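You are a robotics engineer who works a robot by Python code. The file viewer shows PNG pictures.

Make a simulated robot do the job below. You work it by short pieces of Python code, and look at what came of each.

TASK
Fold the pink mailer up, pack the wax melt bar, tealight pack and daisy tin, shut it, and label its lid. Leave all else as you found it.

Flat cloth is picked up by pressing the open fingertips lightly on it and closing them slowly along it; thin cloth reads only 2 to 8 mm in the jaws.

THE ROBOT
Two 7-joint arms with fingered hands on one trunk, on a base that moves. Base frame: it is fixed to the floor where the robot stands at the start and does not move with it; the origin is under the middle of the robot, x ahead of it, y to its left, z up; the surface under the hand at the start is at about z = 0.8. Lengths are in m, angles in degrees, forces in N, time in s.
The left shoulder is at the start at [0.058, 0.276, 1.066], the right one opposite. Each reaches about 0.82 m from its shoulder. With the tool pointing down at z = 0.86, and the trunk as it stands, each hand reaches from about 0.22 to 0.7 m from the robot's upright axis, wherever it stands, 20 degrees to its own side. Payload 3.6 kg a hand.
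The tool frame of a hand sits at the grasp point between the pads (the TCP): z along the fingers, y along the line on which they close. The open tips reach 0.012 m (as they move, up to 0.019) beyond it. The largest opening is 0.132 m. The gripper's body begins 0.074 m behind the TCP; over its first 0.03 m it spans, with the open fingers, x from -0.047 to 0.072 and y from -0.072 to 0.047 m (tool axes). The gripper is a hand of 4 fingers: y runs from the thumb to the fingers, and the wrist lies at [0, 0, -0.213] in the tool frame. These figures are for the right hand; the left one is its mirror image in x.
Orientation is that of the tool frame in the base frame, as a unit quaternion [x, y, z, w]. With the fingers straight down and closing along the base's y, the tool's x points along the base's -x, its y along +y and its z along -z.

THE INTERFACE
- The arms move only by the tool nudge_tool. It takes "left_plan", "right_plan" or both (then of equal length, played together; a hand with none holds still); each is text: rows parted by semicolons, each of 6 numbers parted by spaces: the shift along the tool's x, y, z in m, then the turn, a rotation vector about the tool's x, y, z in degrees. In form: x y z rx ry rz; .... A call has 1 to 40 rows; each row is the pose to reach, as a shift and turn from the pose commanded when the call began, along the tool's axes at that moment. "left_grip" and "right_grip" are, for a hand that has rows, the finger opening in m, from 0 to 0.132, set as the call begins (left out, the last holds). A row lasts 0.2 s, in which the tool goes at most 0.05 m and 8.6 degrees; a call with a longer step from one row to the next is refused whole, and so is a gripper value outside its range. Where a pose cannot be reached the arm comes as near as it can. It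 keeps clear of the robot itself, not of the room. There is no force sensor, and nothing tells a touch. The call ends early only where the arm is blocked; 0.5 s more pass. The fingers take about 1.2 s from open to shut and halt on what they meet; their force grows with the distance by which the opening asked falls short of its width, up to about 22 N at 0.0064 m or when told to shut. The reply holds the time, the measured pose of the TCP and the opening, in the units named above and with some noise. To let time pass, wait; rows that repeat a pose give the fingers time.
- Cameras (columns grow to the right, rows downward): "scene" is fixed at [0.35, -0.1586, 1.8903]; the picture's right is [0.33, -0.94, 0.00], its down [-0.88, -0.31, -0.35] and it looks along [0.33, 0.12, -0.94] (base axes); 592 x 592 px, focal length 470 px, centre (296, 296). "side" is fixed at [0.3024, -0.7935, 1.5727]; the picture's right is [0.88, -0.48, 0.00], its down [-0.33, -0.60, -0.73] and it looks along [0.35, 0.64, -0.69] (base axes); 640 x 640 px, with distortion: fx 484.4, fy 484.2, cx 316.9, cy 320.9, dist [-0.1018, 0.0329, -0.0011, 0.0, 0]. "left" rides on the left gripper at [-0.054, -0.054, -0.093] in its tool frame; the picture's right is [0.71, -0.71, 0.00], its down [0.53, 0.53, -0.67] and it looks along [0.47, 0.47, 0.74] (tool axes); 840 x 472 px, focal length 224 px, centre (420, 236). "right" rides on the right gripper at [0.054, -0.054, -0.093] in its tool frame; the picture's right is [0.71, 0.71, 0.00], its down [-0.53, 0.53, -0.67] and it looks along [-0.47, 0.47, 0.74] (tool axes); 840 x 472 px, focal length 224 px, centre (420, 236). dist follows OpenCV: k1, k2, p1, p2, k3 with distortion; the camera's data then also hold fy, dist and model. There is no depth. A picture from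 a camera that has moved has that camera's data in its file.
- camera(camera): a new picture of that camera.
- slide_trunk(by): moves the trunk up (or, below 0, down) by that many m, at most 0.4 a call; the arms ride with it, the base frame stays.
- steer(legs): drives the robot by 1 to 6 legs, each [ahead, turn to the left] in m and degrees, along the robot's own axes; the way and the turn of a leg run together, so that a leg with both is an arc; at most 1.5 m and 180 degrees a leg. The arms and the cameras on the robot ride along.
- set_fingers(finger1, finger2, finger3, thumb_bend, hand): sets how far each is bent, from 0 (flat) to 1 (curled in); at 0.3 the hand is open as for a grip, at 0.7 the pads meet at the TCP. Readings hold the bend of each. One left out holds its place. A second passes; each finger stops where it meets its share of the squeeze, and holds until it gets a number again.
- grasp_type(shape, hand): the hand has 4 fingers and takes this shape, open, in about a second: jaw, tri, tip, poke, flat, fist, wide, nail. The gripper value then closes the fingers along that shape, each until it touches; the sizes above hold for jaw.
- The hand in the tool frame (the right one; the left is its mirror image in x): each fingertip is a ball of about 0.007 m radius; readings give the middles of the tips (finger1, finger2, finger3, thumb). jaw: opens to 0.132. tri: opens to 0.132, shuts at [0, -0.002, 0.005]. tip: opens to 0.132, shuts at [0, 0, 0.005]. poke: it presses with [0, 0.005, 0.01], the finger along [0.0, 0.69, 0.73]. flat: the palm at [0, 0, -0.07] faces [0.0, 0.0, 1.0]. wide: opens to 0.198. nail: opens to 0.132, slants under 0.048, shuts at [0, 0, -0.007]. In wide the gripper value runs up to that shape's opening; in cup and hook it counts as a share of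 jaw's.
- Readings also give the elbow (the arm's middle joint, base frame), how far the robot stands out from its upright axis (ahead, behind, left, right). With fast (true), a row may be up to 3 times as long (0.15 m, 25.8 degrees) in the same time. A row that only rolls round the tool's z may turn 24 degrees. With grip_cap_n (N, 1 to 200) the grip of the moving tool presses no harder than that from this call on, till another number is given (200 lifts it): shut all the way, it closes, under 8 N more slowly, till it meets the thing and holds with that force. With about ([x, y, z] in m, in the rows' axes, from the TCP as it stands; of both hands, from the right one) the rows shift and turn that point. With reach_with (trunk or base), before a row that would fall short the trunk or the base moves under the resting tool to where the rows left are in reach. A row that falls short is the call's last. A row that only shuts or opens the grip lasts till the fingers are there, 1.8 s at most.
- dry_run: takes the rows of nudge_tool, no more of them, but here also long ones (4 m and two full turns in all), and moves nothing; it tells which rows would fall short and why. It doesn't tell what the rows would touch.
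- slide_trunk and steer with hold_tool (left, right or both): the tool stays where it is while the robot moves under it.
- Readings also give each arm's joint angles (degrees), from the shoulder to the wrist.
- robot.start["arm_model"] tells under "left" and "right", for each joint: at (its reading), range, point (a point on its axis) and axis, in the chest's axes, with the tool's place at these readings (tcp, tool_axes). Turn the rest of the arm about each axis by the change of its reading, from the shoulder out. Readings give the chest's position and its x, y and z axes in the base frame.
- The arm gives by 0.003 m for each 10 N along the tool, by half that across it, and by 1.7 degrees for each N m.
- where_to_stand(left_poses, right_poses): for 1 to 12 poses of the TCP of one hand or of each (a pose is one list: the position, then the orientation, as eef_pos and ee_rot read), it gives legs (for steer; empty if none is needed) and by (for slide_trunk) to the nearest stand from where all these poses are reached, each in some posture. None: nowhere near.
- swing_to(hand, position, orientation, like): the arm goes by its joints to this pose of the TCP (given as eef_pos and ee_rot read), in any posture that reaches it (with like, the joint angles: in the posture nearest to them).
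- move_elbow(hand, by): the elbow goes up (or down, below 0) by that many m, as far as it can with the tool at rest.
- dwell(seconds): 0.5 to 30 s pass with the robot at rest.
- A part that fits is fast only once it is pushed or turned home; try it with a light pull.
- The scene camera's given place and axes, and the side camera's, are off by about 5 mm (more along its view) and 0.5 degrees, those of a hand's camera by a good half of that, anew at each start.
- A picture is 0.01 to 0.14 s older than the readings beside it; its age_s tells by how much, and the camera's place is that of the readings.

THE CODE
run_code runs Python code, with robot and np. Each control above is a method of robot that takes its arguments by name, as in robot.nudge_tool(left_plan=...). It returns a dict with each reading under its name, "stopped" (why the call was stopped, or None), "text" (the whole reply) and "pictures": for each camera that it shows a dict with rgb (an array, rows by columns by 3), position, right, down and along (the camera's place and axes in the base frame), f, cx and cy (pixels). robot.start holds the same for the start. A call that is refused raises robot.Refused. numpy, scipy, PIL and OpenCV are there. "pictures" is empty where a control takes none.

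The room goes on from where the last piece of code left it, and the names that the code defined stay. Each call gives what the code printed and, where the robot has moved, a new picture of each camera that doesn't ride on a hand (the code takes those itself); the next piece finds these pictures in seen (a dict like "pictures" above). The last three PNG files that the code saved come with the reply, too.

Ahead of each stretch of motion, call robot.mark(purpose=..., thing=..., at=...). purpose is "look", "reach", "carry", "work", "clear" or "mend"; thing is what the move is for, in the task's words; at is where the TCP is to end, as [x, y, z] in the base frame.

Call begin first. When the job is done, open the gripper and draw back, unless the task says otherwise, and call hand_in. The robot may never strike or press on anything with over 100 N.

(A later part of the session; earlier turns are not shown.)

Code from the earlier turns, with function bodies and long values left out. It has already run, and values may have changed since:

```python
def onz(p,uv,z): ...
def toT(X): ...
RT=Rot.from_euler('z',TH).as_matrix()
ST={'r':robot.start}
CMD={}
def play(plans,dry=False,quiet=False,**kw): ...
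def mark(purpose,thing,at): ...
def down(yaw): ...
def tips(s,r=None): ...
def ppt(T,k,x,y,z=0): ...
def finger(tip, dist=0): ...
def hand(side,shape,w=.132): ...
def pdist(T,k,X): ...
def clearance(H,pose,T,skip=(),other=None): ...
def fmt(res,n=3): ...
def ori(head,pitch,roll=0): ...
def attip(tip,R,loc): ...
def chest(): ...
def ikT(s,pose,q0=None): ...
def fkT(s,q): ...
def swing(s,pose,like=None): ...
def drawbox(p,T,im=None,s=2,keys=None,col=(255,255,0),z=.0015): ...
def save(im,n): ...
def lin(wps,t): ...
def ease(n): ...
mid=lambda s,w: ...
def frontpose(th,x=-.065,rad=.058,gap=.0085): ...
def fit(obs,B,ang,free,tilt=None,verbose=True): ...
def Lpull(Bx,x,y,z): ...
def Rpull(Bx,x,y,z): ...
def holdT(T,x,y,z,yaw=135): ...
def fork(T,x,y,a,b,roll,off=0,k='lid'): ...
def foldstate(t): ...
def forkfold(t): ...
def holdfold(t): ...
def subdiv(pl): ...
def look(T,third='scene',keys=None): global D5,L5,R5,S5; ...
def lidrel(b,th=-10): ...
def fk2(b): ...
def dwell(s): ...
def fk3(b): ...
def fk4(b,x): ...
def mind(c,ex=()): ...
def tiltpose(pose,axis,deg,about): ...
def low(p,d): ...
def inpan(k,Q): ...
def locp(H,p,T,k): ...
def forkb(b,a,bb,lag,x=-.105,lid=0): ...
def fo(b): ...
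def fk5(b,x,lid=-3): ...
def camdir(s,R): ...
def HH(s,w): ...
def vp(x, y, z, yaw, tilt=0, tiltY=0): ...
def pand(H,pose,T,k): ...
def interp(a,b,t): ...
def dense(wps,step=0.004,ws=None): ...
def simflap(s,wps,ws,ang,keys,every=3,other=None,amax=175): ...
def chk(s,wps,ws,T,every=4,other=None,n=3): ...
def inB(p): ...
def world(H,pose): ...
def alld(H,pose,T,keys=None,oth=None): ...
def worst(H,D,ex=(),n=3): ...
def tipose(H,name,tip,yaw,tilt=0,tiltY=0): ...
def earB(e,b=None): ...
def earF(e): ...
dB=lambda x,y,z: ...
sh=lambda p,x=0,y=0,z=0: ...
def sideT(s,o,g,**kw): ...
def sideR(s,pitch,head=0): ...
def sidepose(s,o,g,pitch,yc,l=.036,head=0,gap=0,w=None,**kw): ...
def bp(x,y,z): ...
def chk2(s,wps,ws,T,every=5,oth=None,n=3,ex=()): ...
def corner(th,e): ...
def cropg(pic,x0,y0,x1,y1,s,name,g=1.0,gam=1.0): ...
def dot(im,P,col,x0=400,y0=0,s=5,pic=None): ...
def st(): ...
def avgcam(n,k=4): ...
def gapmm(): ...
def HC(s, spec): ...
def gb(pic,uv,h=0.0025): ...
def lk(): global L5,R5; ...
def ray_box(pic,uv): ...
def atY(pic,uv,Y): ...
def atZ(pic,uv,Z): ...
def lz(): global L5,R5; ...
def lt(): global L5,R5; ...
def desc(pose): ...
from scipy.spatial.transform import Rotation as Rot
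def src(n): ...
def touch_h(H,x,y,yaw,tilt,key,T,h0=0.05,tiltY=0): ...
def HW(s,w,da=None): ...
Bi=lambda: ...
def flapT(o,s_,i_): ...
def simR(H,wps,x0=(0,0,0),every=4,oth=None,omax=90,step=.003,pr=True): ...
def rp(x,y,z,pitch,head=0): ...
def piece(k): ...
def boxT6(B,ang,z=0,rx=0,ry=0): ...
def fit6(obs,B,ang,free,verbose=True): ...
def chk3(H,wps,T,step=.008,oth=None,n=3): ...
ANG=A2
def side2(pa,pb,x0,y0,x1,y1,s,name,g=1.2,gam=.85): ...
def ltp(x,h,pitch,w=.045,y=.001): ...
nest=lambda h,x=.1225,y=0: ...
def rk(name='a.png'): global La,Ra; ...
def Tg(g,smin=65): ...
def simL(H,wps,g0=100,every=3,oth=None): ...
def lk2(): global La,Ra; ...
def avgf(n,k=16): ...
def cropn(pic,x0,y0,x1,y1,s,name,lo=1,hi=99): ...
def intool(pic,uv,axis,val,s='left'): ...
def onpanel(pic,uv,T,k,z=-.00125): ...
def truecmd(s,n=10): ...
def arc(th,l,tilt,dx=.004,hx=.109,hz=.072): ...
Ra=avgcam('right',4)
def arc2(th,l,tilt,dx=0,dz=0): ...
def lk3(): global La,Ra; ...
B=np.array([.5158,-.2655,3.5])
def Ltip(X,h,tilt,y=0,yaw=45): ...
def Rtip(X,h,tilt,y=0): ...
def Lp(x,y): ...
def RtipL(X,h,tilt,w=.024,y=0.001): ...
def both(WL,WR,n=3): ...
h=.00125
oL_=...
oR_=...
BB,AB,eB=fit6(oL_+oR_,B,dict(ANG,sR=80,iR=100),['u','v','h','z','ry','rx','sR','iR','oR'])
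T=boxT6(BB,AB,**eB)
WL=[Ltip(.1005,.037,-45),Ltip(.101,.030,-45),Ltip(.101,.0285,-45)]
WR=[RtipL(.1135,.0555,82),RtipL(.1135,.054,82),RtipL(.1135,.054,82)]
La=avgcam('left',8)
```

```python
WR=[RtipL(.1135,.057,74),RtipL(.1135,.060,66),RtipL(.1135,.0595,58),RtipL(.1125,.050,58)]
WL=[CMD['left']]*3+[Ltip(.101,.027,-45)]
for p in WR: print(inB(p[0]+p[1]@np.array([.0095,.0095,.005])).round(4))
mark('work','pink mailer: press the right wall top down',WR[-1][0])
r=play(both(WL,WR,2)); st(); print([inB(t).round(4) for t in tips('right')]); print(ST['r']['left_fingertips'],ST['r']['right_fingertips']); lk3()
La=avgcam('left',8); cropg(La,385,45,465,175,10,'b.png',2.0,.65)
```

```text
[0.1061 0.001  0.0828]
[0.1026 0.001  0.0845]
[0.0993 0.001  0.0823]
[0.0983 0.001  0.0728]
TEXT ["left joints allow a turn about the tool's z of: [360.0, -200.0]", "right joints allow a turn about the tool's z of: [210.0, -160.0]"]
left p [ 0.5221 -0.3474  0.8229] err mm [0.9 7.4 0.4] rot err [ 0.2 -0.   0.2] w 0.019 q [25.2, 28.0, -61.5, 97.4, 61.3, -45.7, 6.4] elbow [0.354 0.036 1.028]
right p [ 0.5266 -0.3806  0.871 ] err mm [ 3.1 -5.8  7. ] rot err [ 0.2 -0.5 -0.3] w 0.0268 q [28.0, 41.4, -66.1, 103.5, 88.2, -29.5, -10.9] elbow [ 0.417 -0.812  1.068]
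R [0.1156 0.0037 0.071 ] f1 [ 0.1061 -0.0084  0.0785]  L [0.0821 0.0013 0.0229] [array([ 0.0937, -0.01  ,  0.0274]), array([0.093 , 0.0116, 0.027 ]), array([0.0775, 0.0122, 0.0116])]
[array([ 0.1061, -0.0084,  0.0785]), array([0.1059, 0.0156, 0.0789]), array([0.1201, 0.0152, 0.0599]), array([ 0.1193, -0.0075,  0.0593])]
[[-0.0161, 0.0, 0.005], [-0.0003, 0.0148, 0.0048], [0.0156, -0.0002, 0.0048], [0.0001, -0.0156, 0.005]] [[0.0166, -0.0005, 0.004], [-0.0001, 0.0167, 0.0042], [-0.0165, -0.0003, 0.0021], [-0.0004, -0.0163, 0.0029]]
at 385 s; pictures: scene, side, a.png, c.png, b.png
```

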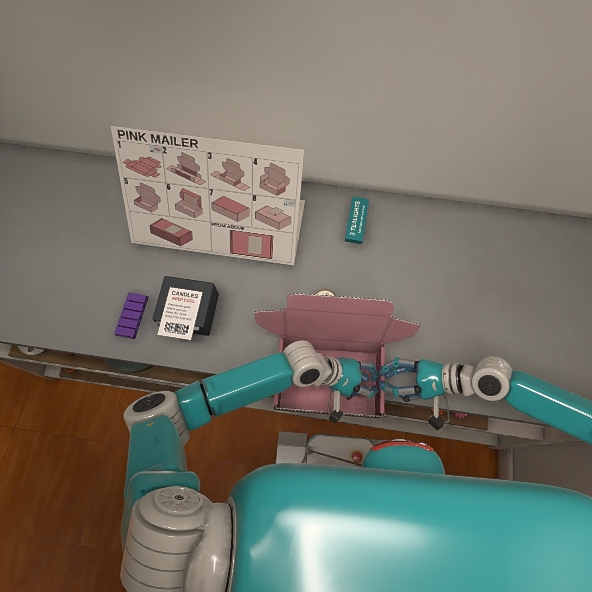

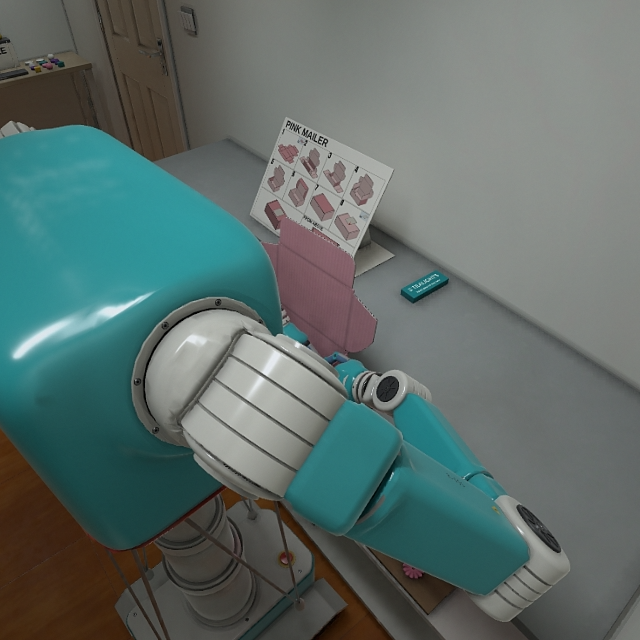

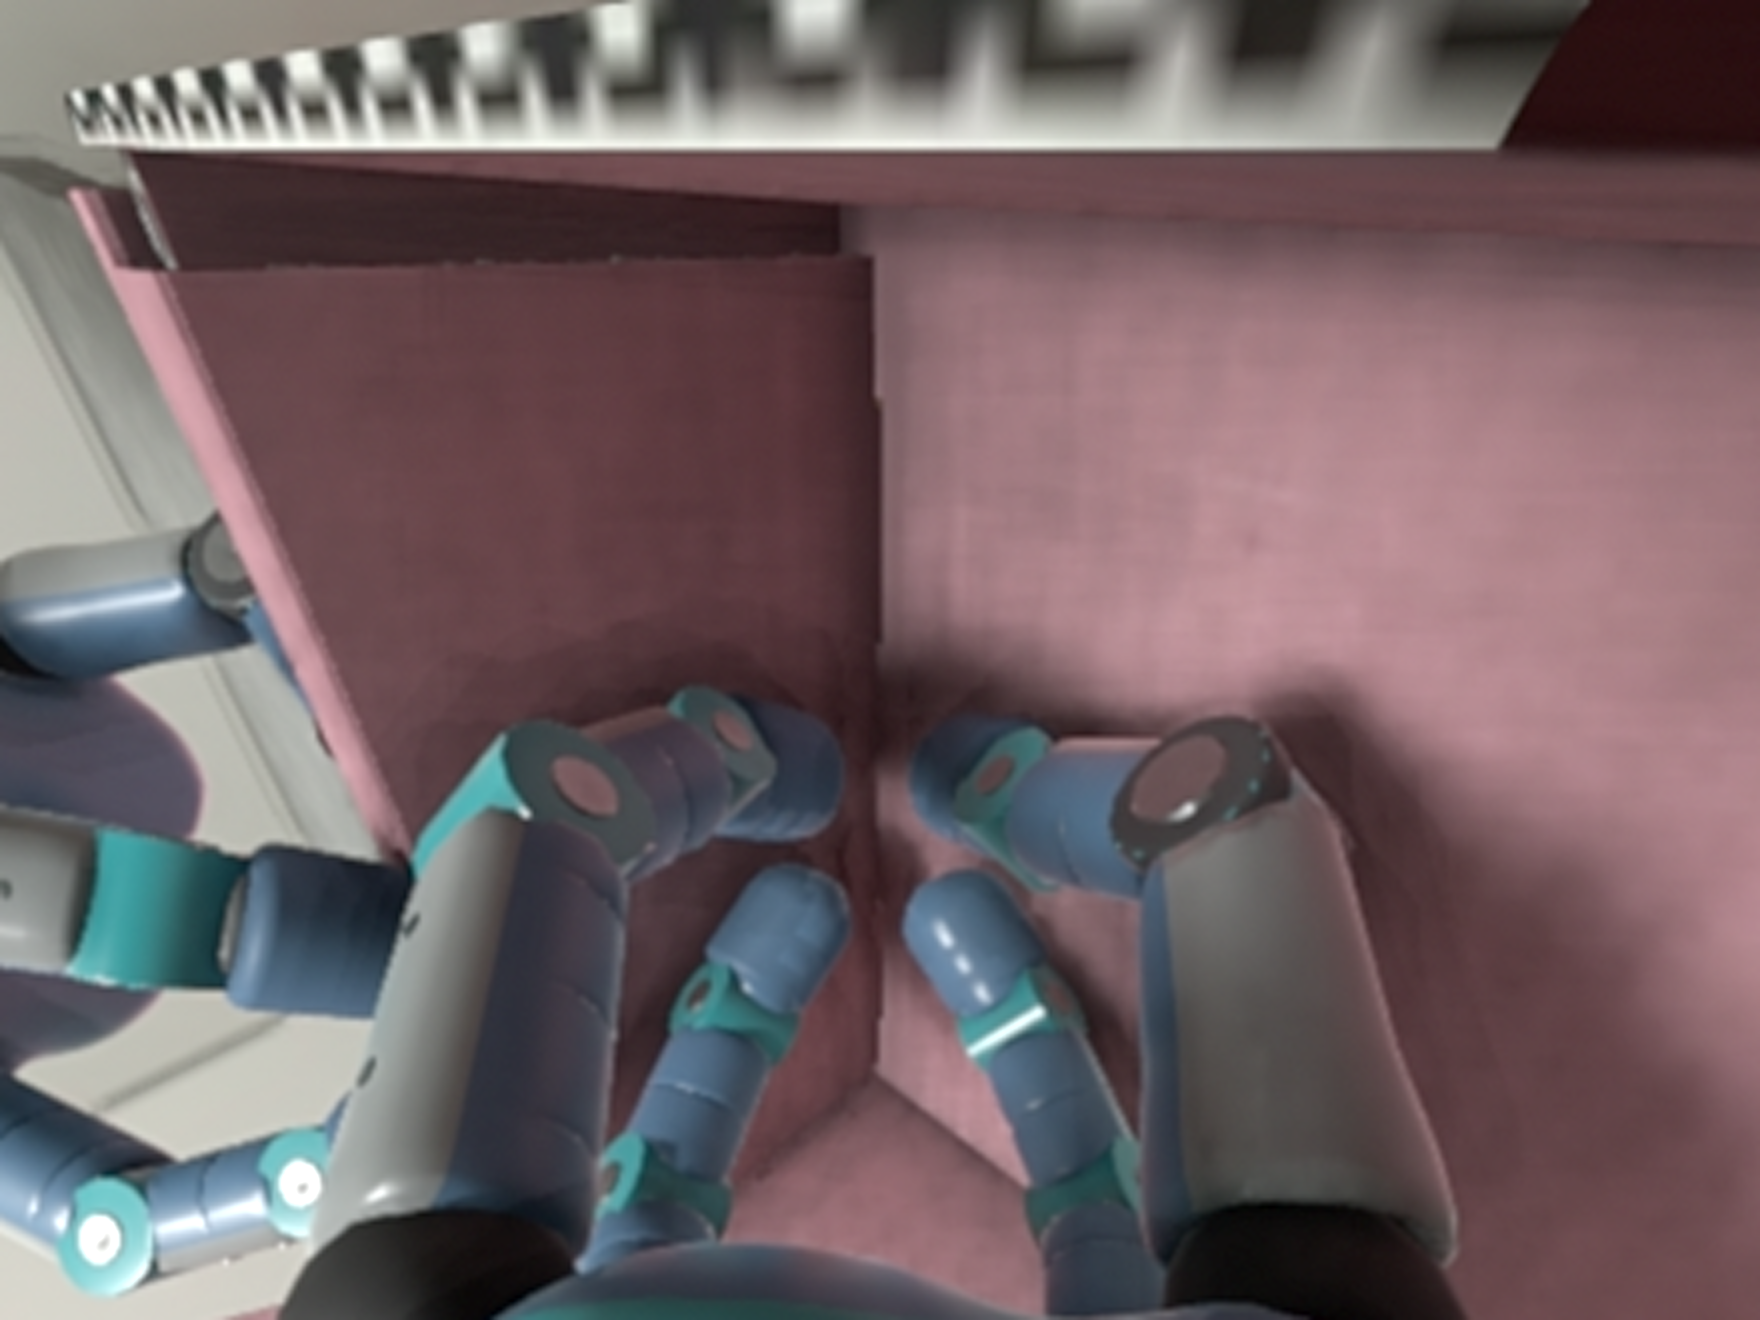

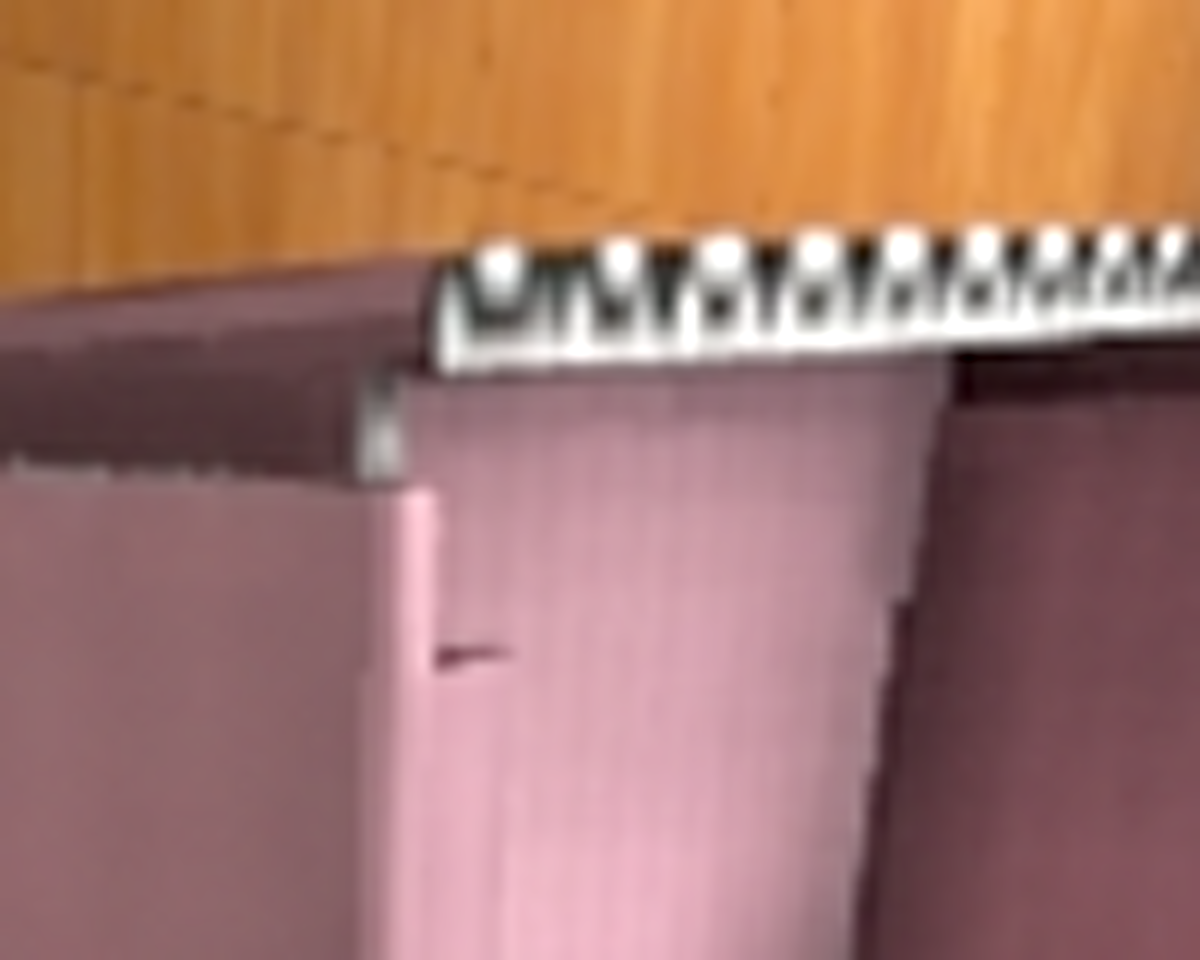

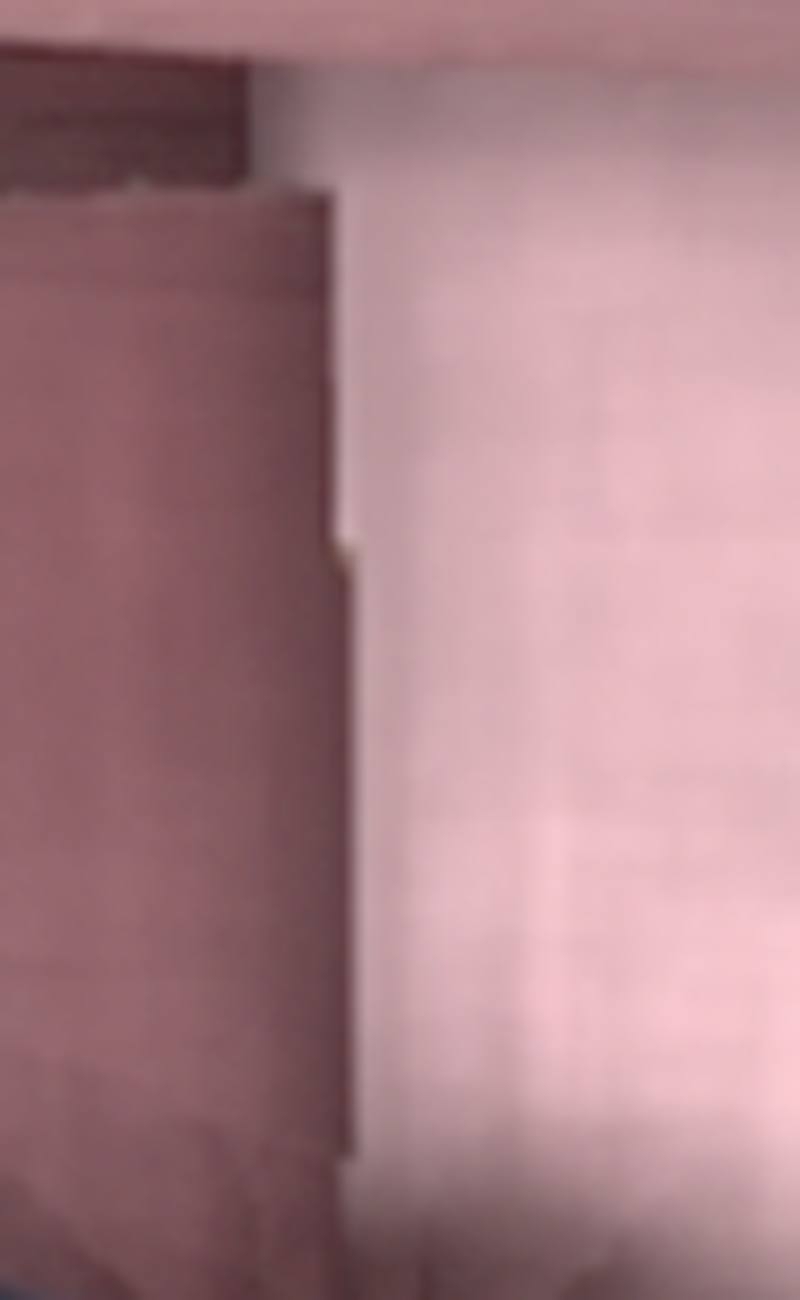

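```python
WL=[Ltip(.0925,.028,-45),Ltip(.086,.032,-45),Ltip(.078,.038,-44)]
WR=[RtipL(.118,.053,58),RtipL(.1195,.0585,58),RtipL(.121,.062,58)]
mark('clear','pink mailer: check the right tabs hold',WL[-1][0])
pl=both(WL,WR,1)
r=play(pl); 
r=play({'right':[sh(CMD['right'],.002,0,.003),sh(CMD['right'],.005,0,.006),sh(CMD['right'],.008,0,.008)]},right_grip=.045)
st(); print([inB(t).round(4) for t in tips('right')]); lk3()
La=avgcam('left',8); cropg(La,385,45,465,175,10,'c.png',2.0,.65)
```

```text
TEXT ["left joints allow a turn about the tool's z of: [360.0, -200.0]", "right joints allow a turn about the tool's z of: [180.0, -160.0]"]
left p [ 0.5194 -0.3328  0.8333] err mm [-0.4 -1.1 -0.4] rot err [ 0.1 -0.2  0. ] w 0.0194 q [24.9, 31.3, -60.9, 101.6, 61.1, -47.2, 7.7] elbow [0.349 0.05  1.033]
right p [ 0.5247 -0.385   0.8763] err mm [ 0.7 -1.6  0.3] rot err [ 0.1  0.2 -0.1] w 0.0239 q [28.1, 42.2, -66.1, 105.1, 87.5, -29.8, -9.0] elbow [ 0.419 -0.814  1.07 ]
TEXT ["right joints allow a turn about the tool's z of: [180.0, -160.0]"]
right p [ 0.5253 -0.3907  0.8829] err mm [ 0.8  0.7 -1.1] rot err [ 0.2  0.1 -0. ] w 0.0444 q [28.1, 43.8, -65.5, 106.6, 88.3, -30.2, -9.1] elbow [ 0.418 -0.823  1.079]
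R [0.1255 0.0018 0.0829] f1 [ 0.1106 -0.0186  0.0977]  L [ 0.0674 -0.0004  0.0331] [array([ 0.079 , -0.0117,  0.0374]), array([0.0789, 0.0112, 0.0375]), array([0.0626, 0.0106, 0.0219])]
[array([ 0.1106, -0.0186,  0.0977]), array([0.1101, 0.022 , 0.097 ]), array([0.1323, 0.0225, 0.063 ]), array([ 0.1317, -0.0192,  0.0625])]
at 388 s; pictures: scene, side, a.png, b.png, c.png
```

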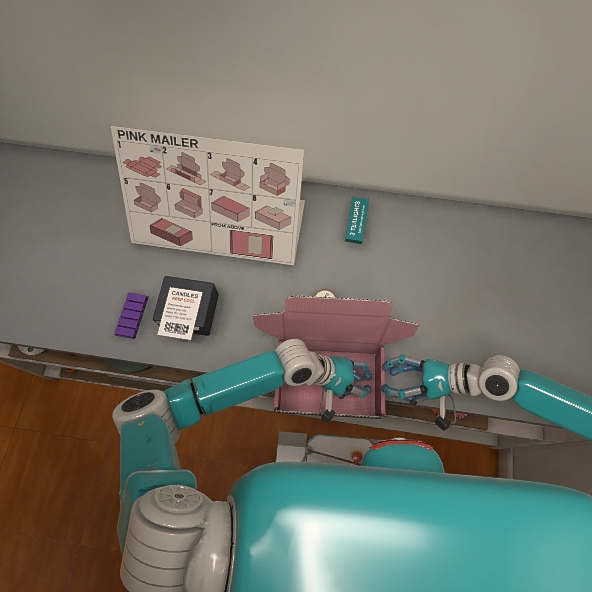

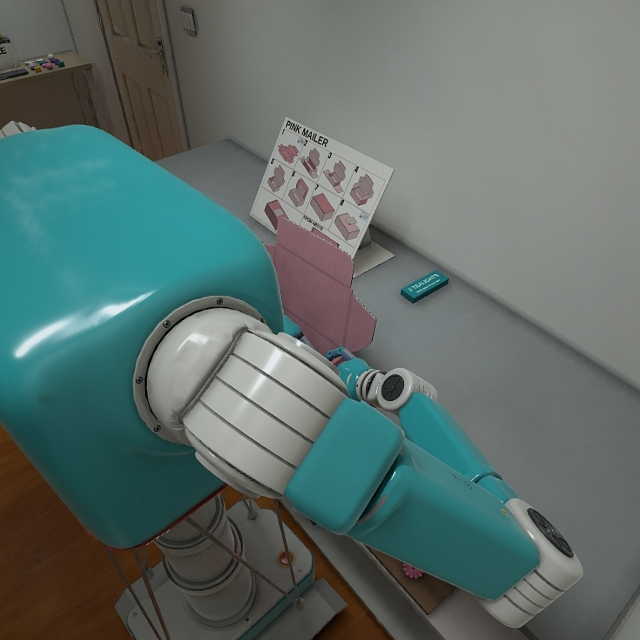

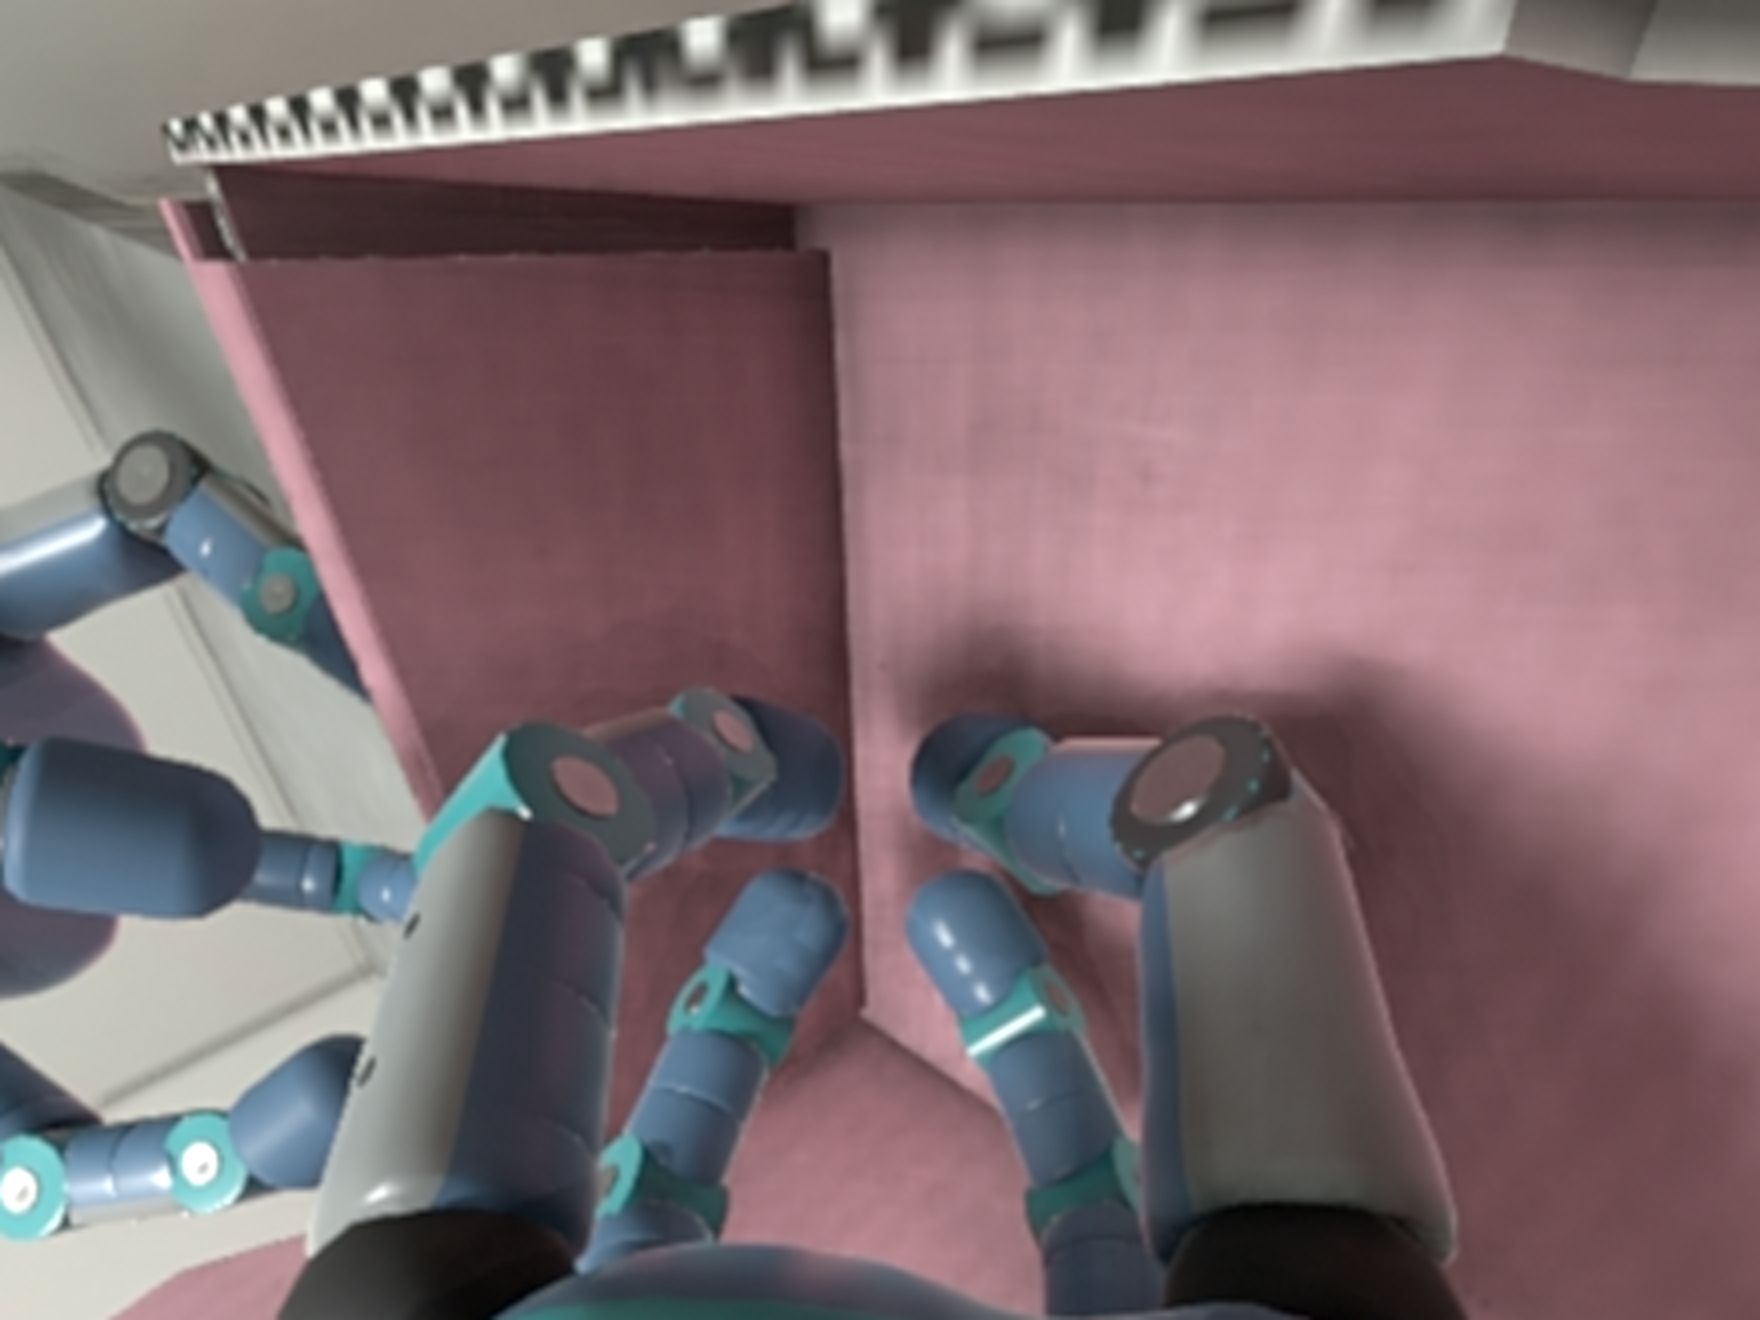

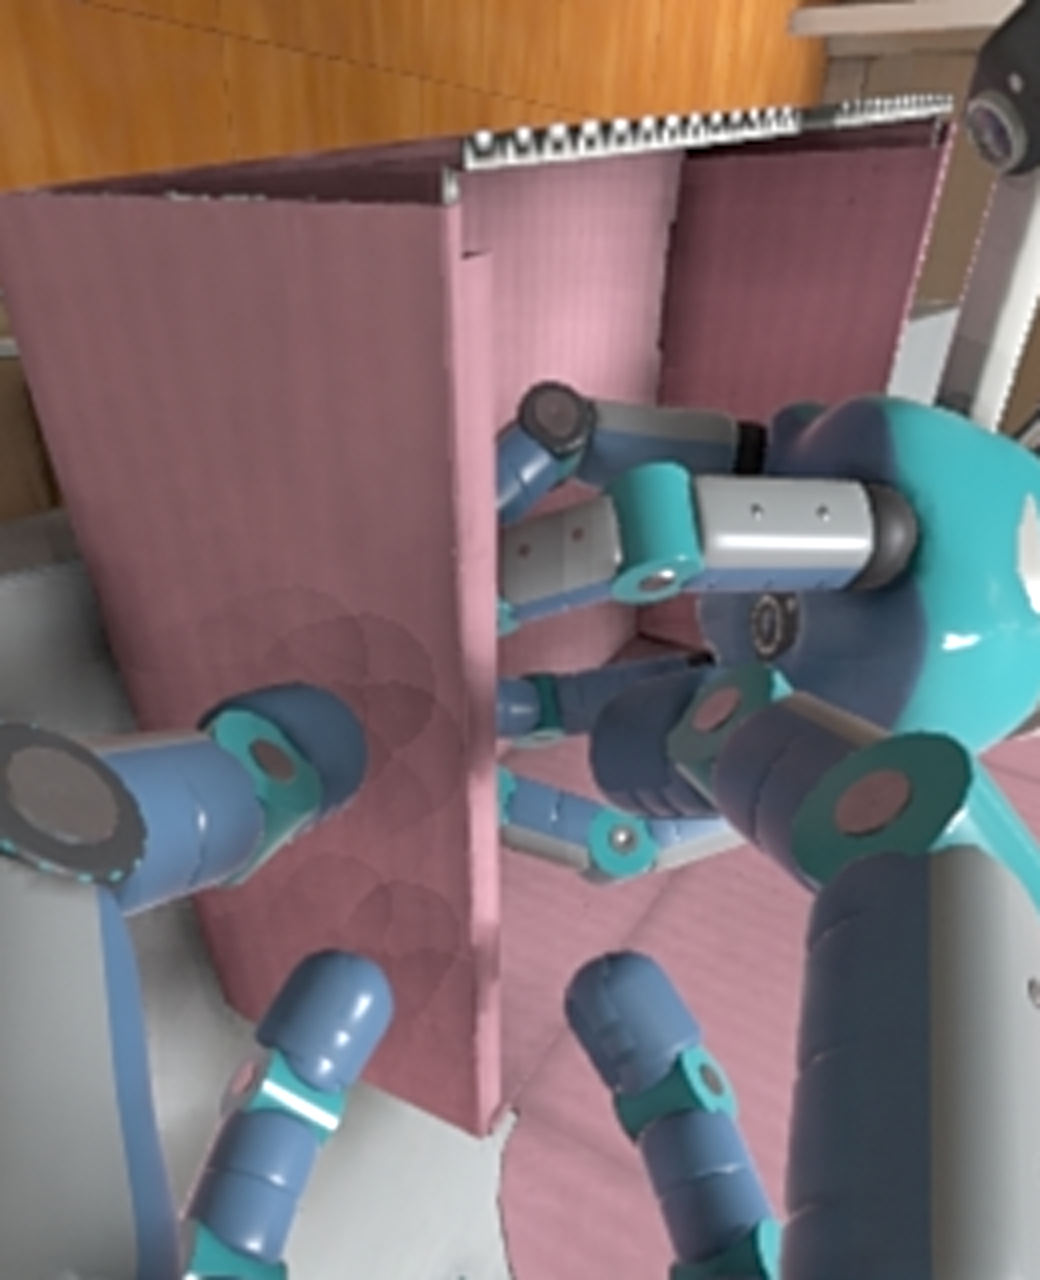

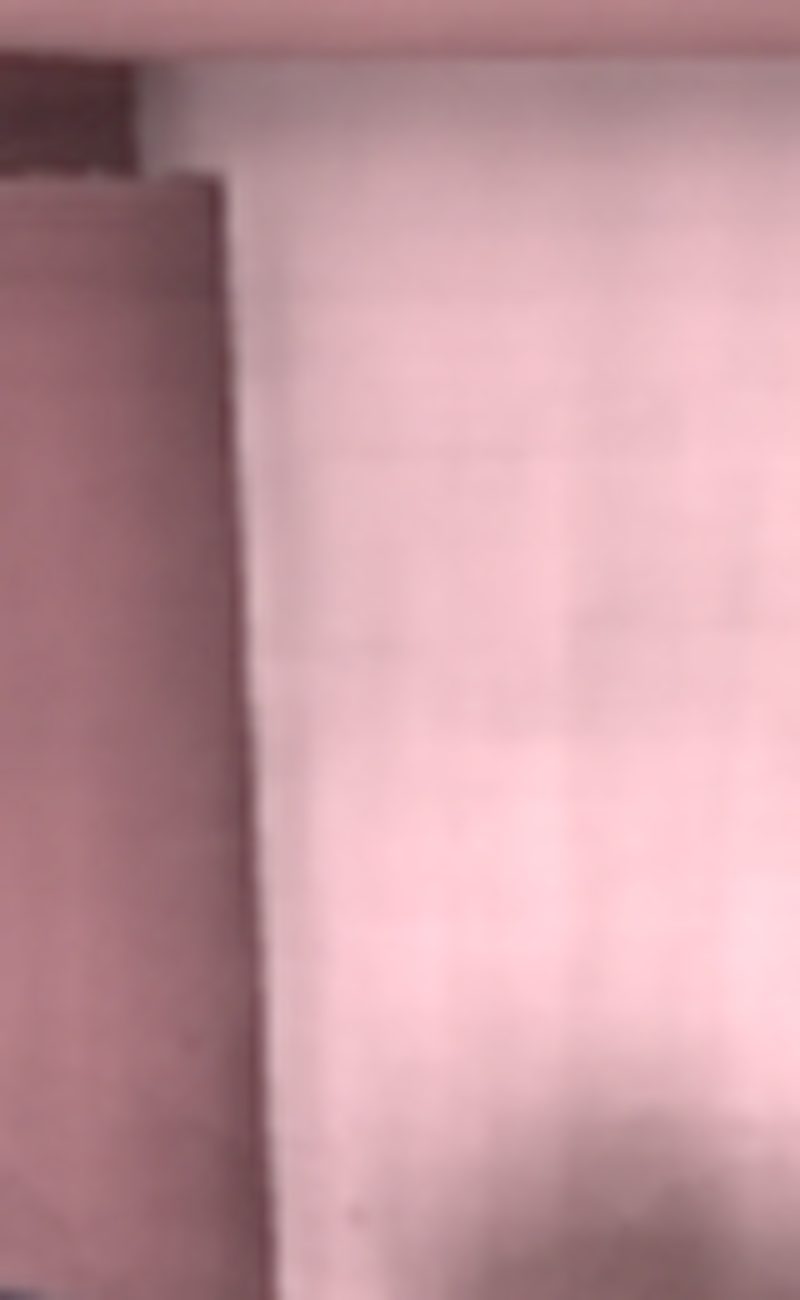

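```python
Sa=avgcam('scene',8); Da=avgcam('side',8); La=avgcam('left',4); Ra=avgcam('right',6)
cropg(Sa,105,280,165,350,14,'a.png',1.3,.85); cropg(Sa,330,185,385,255,14,'b.png',1.3,.85); cropg(Ra,440,20,560,130,10,'c.png',1.7,.7)
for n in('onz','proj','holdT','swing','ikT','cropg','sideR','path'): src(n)
```

```text
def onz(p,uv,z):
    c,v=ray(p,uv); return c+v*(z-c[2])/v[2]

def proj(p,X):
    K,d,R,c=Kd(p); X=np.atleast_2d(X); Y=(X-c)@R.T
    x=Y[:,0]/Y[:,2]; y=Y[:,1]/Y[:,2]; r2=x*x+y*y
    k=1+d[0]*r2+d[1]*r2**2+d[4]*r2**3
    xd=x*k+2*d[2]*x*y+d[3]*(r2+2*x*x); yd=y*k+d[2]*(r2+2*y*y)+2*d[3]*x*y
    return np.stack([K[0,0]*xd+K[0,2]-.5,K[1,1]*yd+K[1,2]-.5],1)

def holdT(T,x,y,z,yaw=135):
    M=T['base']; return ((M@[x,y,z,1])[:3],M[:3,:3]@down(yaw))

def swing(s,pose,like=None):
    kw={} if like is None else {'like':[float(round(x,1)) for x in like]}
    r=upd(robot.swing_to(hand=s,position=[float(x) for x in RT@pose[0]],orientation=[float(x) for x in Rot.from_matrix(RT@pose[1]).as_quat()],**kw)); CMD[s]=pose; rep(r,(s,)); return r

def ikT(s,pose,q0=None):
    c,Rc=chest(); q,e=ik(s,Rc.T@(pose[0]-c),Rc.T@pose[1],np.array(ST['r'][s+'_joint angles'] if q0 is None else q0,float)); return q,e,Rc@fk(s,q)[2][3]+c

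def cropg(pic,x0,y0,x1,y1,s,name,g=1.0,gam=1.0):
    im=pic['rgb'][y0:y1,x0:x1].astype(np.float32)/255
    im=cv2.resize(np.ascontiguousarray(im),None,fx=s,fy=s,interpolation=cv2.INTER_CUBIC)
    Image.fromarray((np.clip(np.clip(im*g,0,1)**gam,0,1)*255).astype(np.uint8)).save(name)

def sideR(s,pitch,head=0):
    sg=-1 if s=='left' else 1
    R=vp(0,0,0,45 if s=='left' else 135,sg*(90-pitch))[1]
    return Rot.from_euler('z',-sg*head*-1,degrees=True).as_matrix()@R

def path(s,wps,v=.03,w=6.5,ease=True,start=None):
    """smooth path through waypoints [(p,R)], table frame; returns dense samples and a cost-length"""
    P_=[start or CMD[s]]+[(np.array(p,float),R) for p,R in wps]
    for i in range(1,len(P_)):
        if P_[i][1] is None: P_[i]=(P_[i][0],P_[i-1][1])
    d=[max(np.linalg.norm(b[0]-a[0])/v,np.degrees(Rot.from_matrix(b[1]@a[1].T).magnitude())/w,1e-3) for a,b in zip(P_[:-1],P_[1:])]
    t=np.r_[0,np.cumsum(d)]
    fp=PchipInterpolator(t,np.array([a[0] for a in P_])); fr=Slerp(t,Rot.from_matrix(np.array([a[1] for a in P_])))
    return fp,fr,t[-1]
at 388 s; pictures: a.png, b.png, c.png
```

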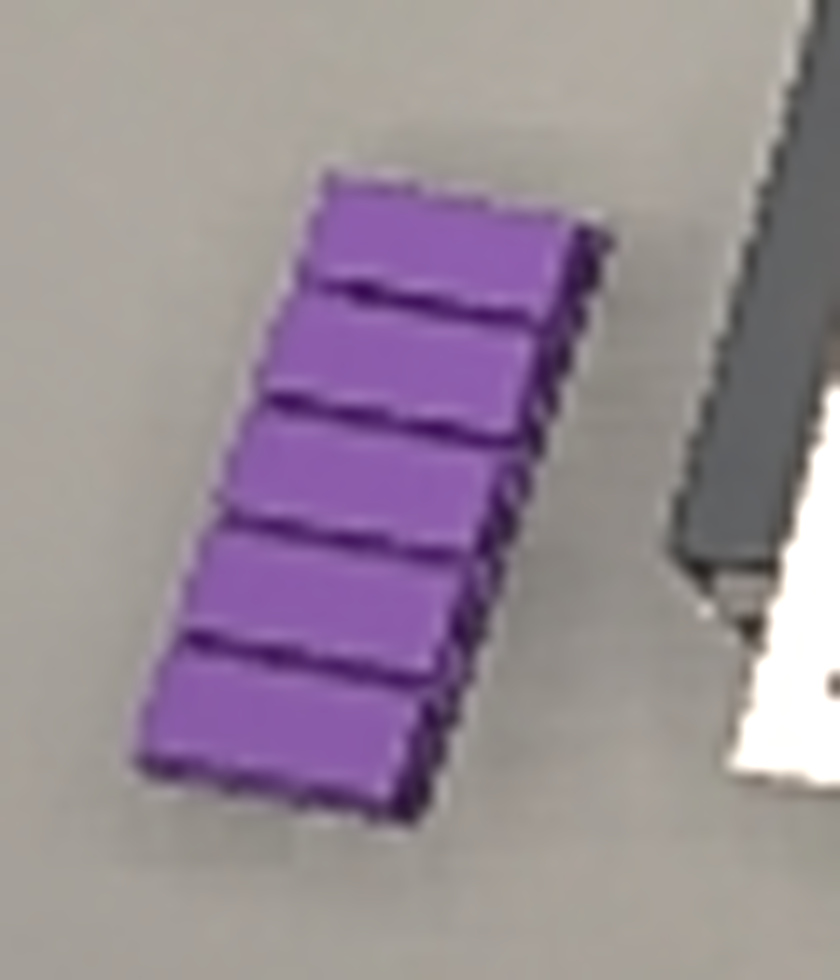

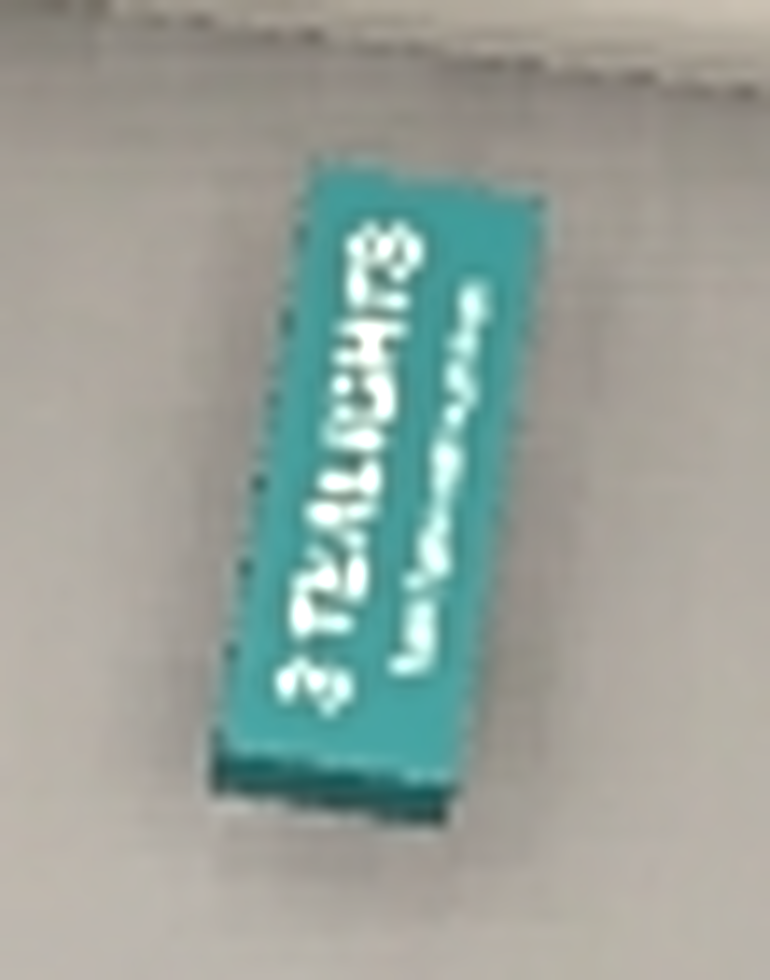

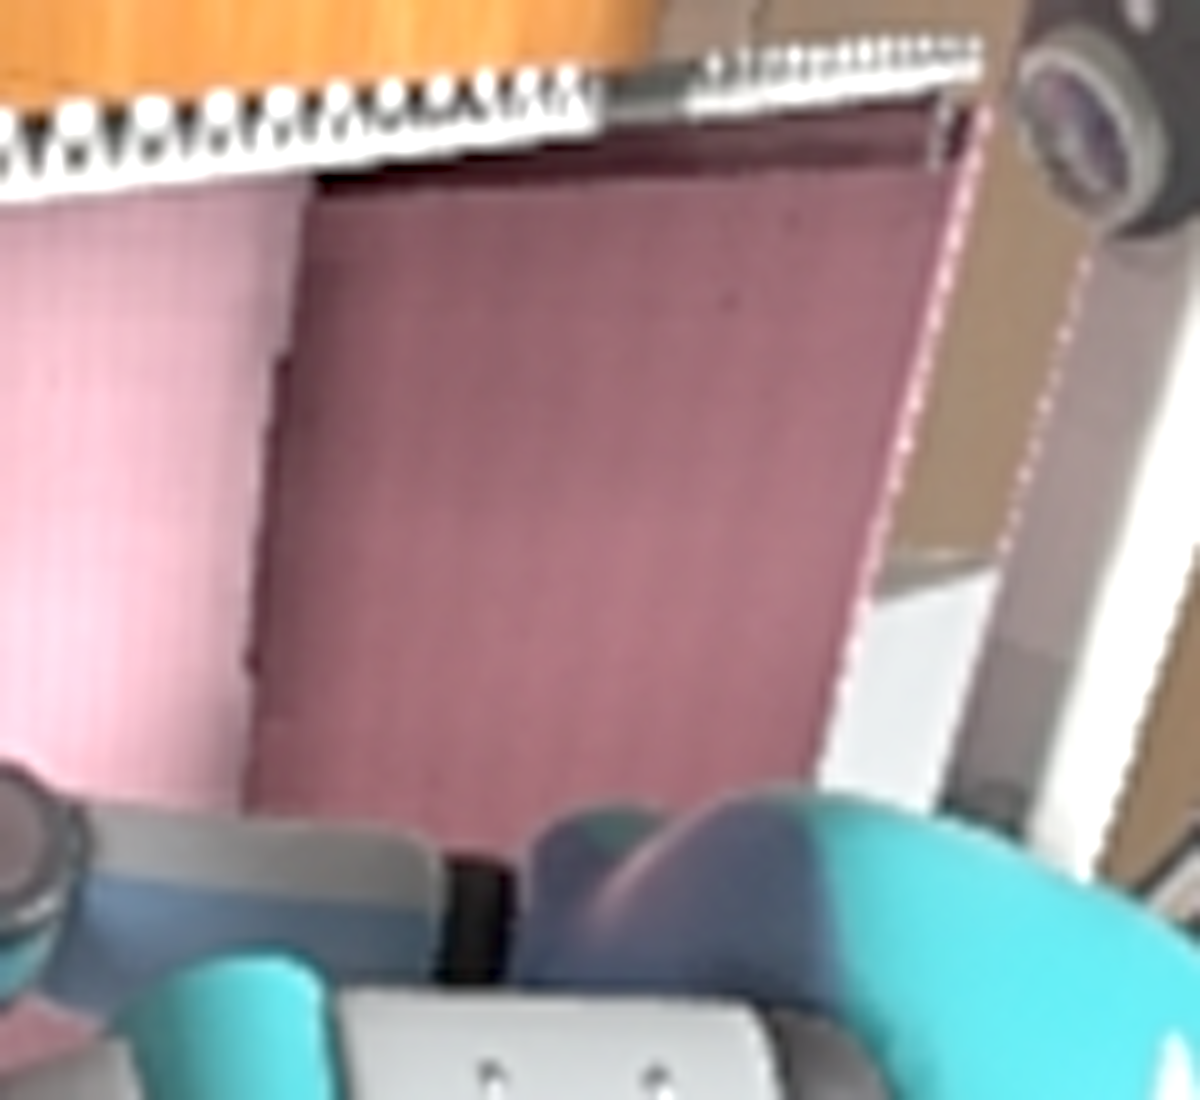

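```python
def px(o,s,p): return (o[0]+p[0]/s,o[1]+p[1]/s)
for z in(.813,.815):
    Q=np.array([toT(onz(Sa,px((105,280),14,p),z)) for p in[(325,172),(578,218),(392,800),(137,752)]]); print(z,Q.round(4).tolist(),Q.mean(0).round(4))
print('bar bottom',[toT(onz(Sa,px((105,280),14,p),.8)).round(4) for p in[(615,235),(415,825)]])
for z in(.817,.82):
    Q=np.array([toT(onz(Sa,px((330,185),14,p),z)) for p in[(312,152),(552,197),(452,790),(213,750)]]); print(z,Q.round(4).tolist(),Q.mean(0).round(4))
print('tea bottom',[toT(onz(Sa,px((330,185),14,p),.8)).round(4) for p in[(210,793),(445,828)]])
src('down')
def bpose(p): return [float(x) for x in RT@p[0]]+[float(x) for x in Rot.from_matrix(RT@p[1]).as_quat()]
for u in(.92,.94):
  for yaw in (45,-45,135):
    P=(np.array([u,-.279,.8135]),down(yaw))
    print(u,yaw,robot.where_to_stand(left_poses=[bpose(P)])['text'].replace('\n',' | ')[:200])
cropg(Sa,240,280,440,430,7,'a.png',1.2,.9); cropg(Da,380,255,470,320,12,'b.png',1.6,.8); cropg(Sa,100,110,320,280,6,'c.png',1.0,1)
```

```text
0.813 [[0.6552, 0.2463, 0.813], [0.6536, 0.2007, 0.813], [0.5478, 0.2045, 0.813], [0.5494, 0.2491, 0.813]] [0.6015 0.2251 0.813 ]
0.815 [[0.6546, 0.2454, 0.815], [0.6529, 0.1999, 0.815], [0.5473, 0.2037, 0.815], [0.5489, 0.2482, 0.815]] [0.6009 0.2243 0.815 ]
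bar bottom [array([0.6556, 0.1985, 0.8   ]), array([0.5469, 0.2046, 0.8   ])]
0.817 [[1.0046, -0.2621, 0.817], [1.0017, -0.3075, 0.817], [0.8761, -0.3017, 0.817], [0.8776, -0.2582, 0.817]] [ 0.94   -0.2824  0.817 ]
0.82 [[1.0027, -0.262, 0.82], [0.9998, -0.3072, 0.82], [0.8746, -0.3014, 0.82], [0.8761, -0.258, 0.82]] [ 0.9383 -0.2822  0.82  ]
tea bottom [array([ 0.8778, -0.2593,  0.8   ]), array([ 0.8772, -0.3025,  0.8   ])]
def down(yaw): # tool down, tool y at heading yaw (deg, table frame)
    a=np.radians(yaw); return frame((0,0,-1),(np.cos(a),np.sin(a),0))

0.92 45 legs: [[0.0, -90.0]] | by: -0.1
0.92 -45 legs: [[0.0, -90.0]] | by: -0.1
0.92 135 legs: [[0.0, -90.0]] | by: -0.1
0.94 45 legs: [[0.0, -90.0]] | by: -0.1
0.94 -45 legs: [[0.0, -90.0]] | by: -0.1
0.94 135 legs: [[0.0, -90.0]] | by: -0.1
at 388 s; pictures: scene, side, a.png, b.png, c.png
```

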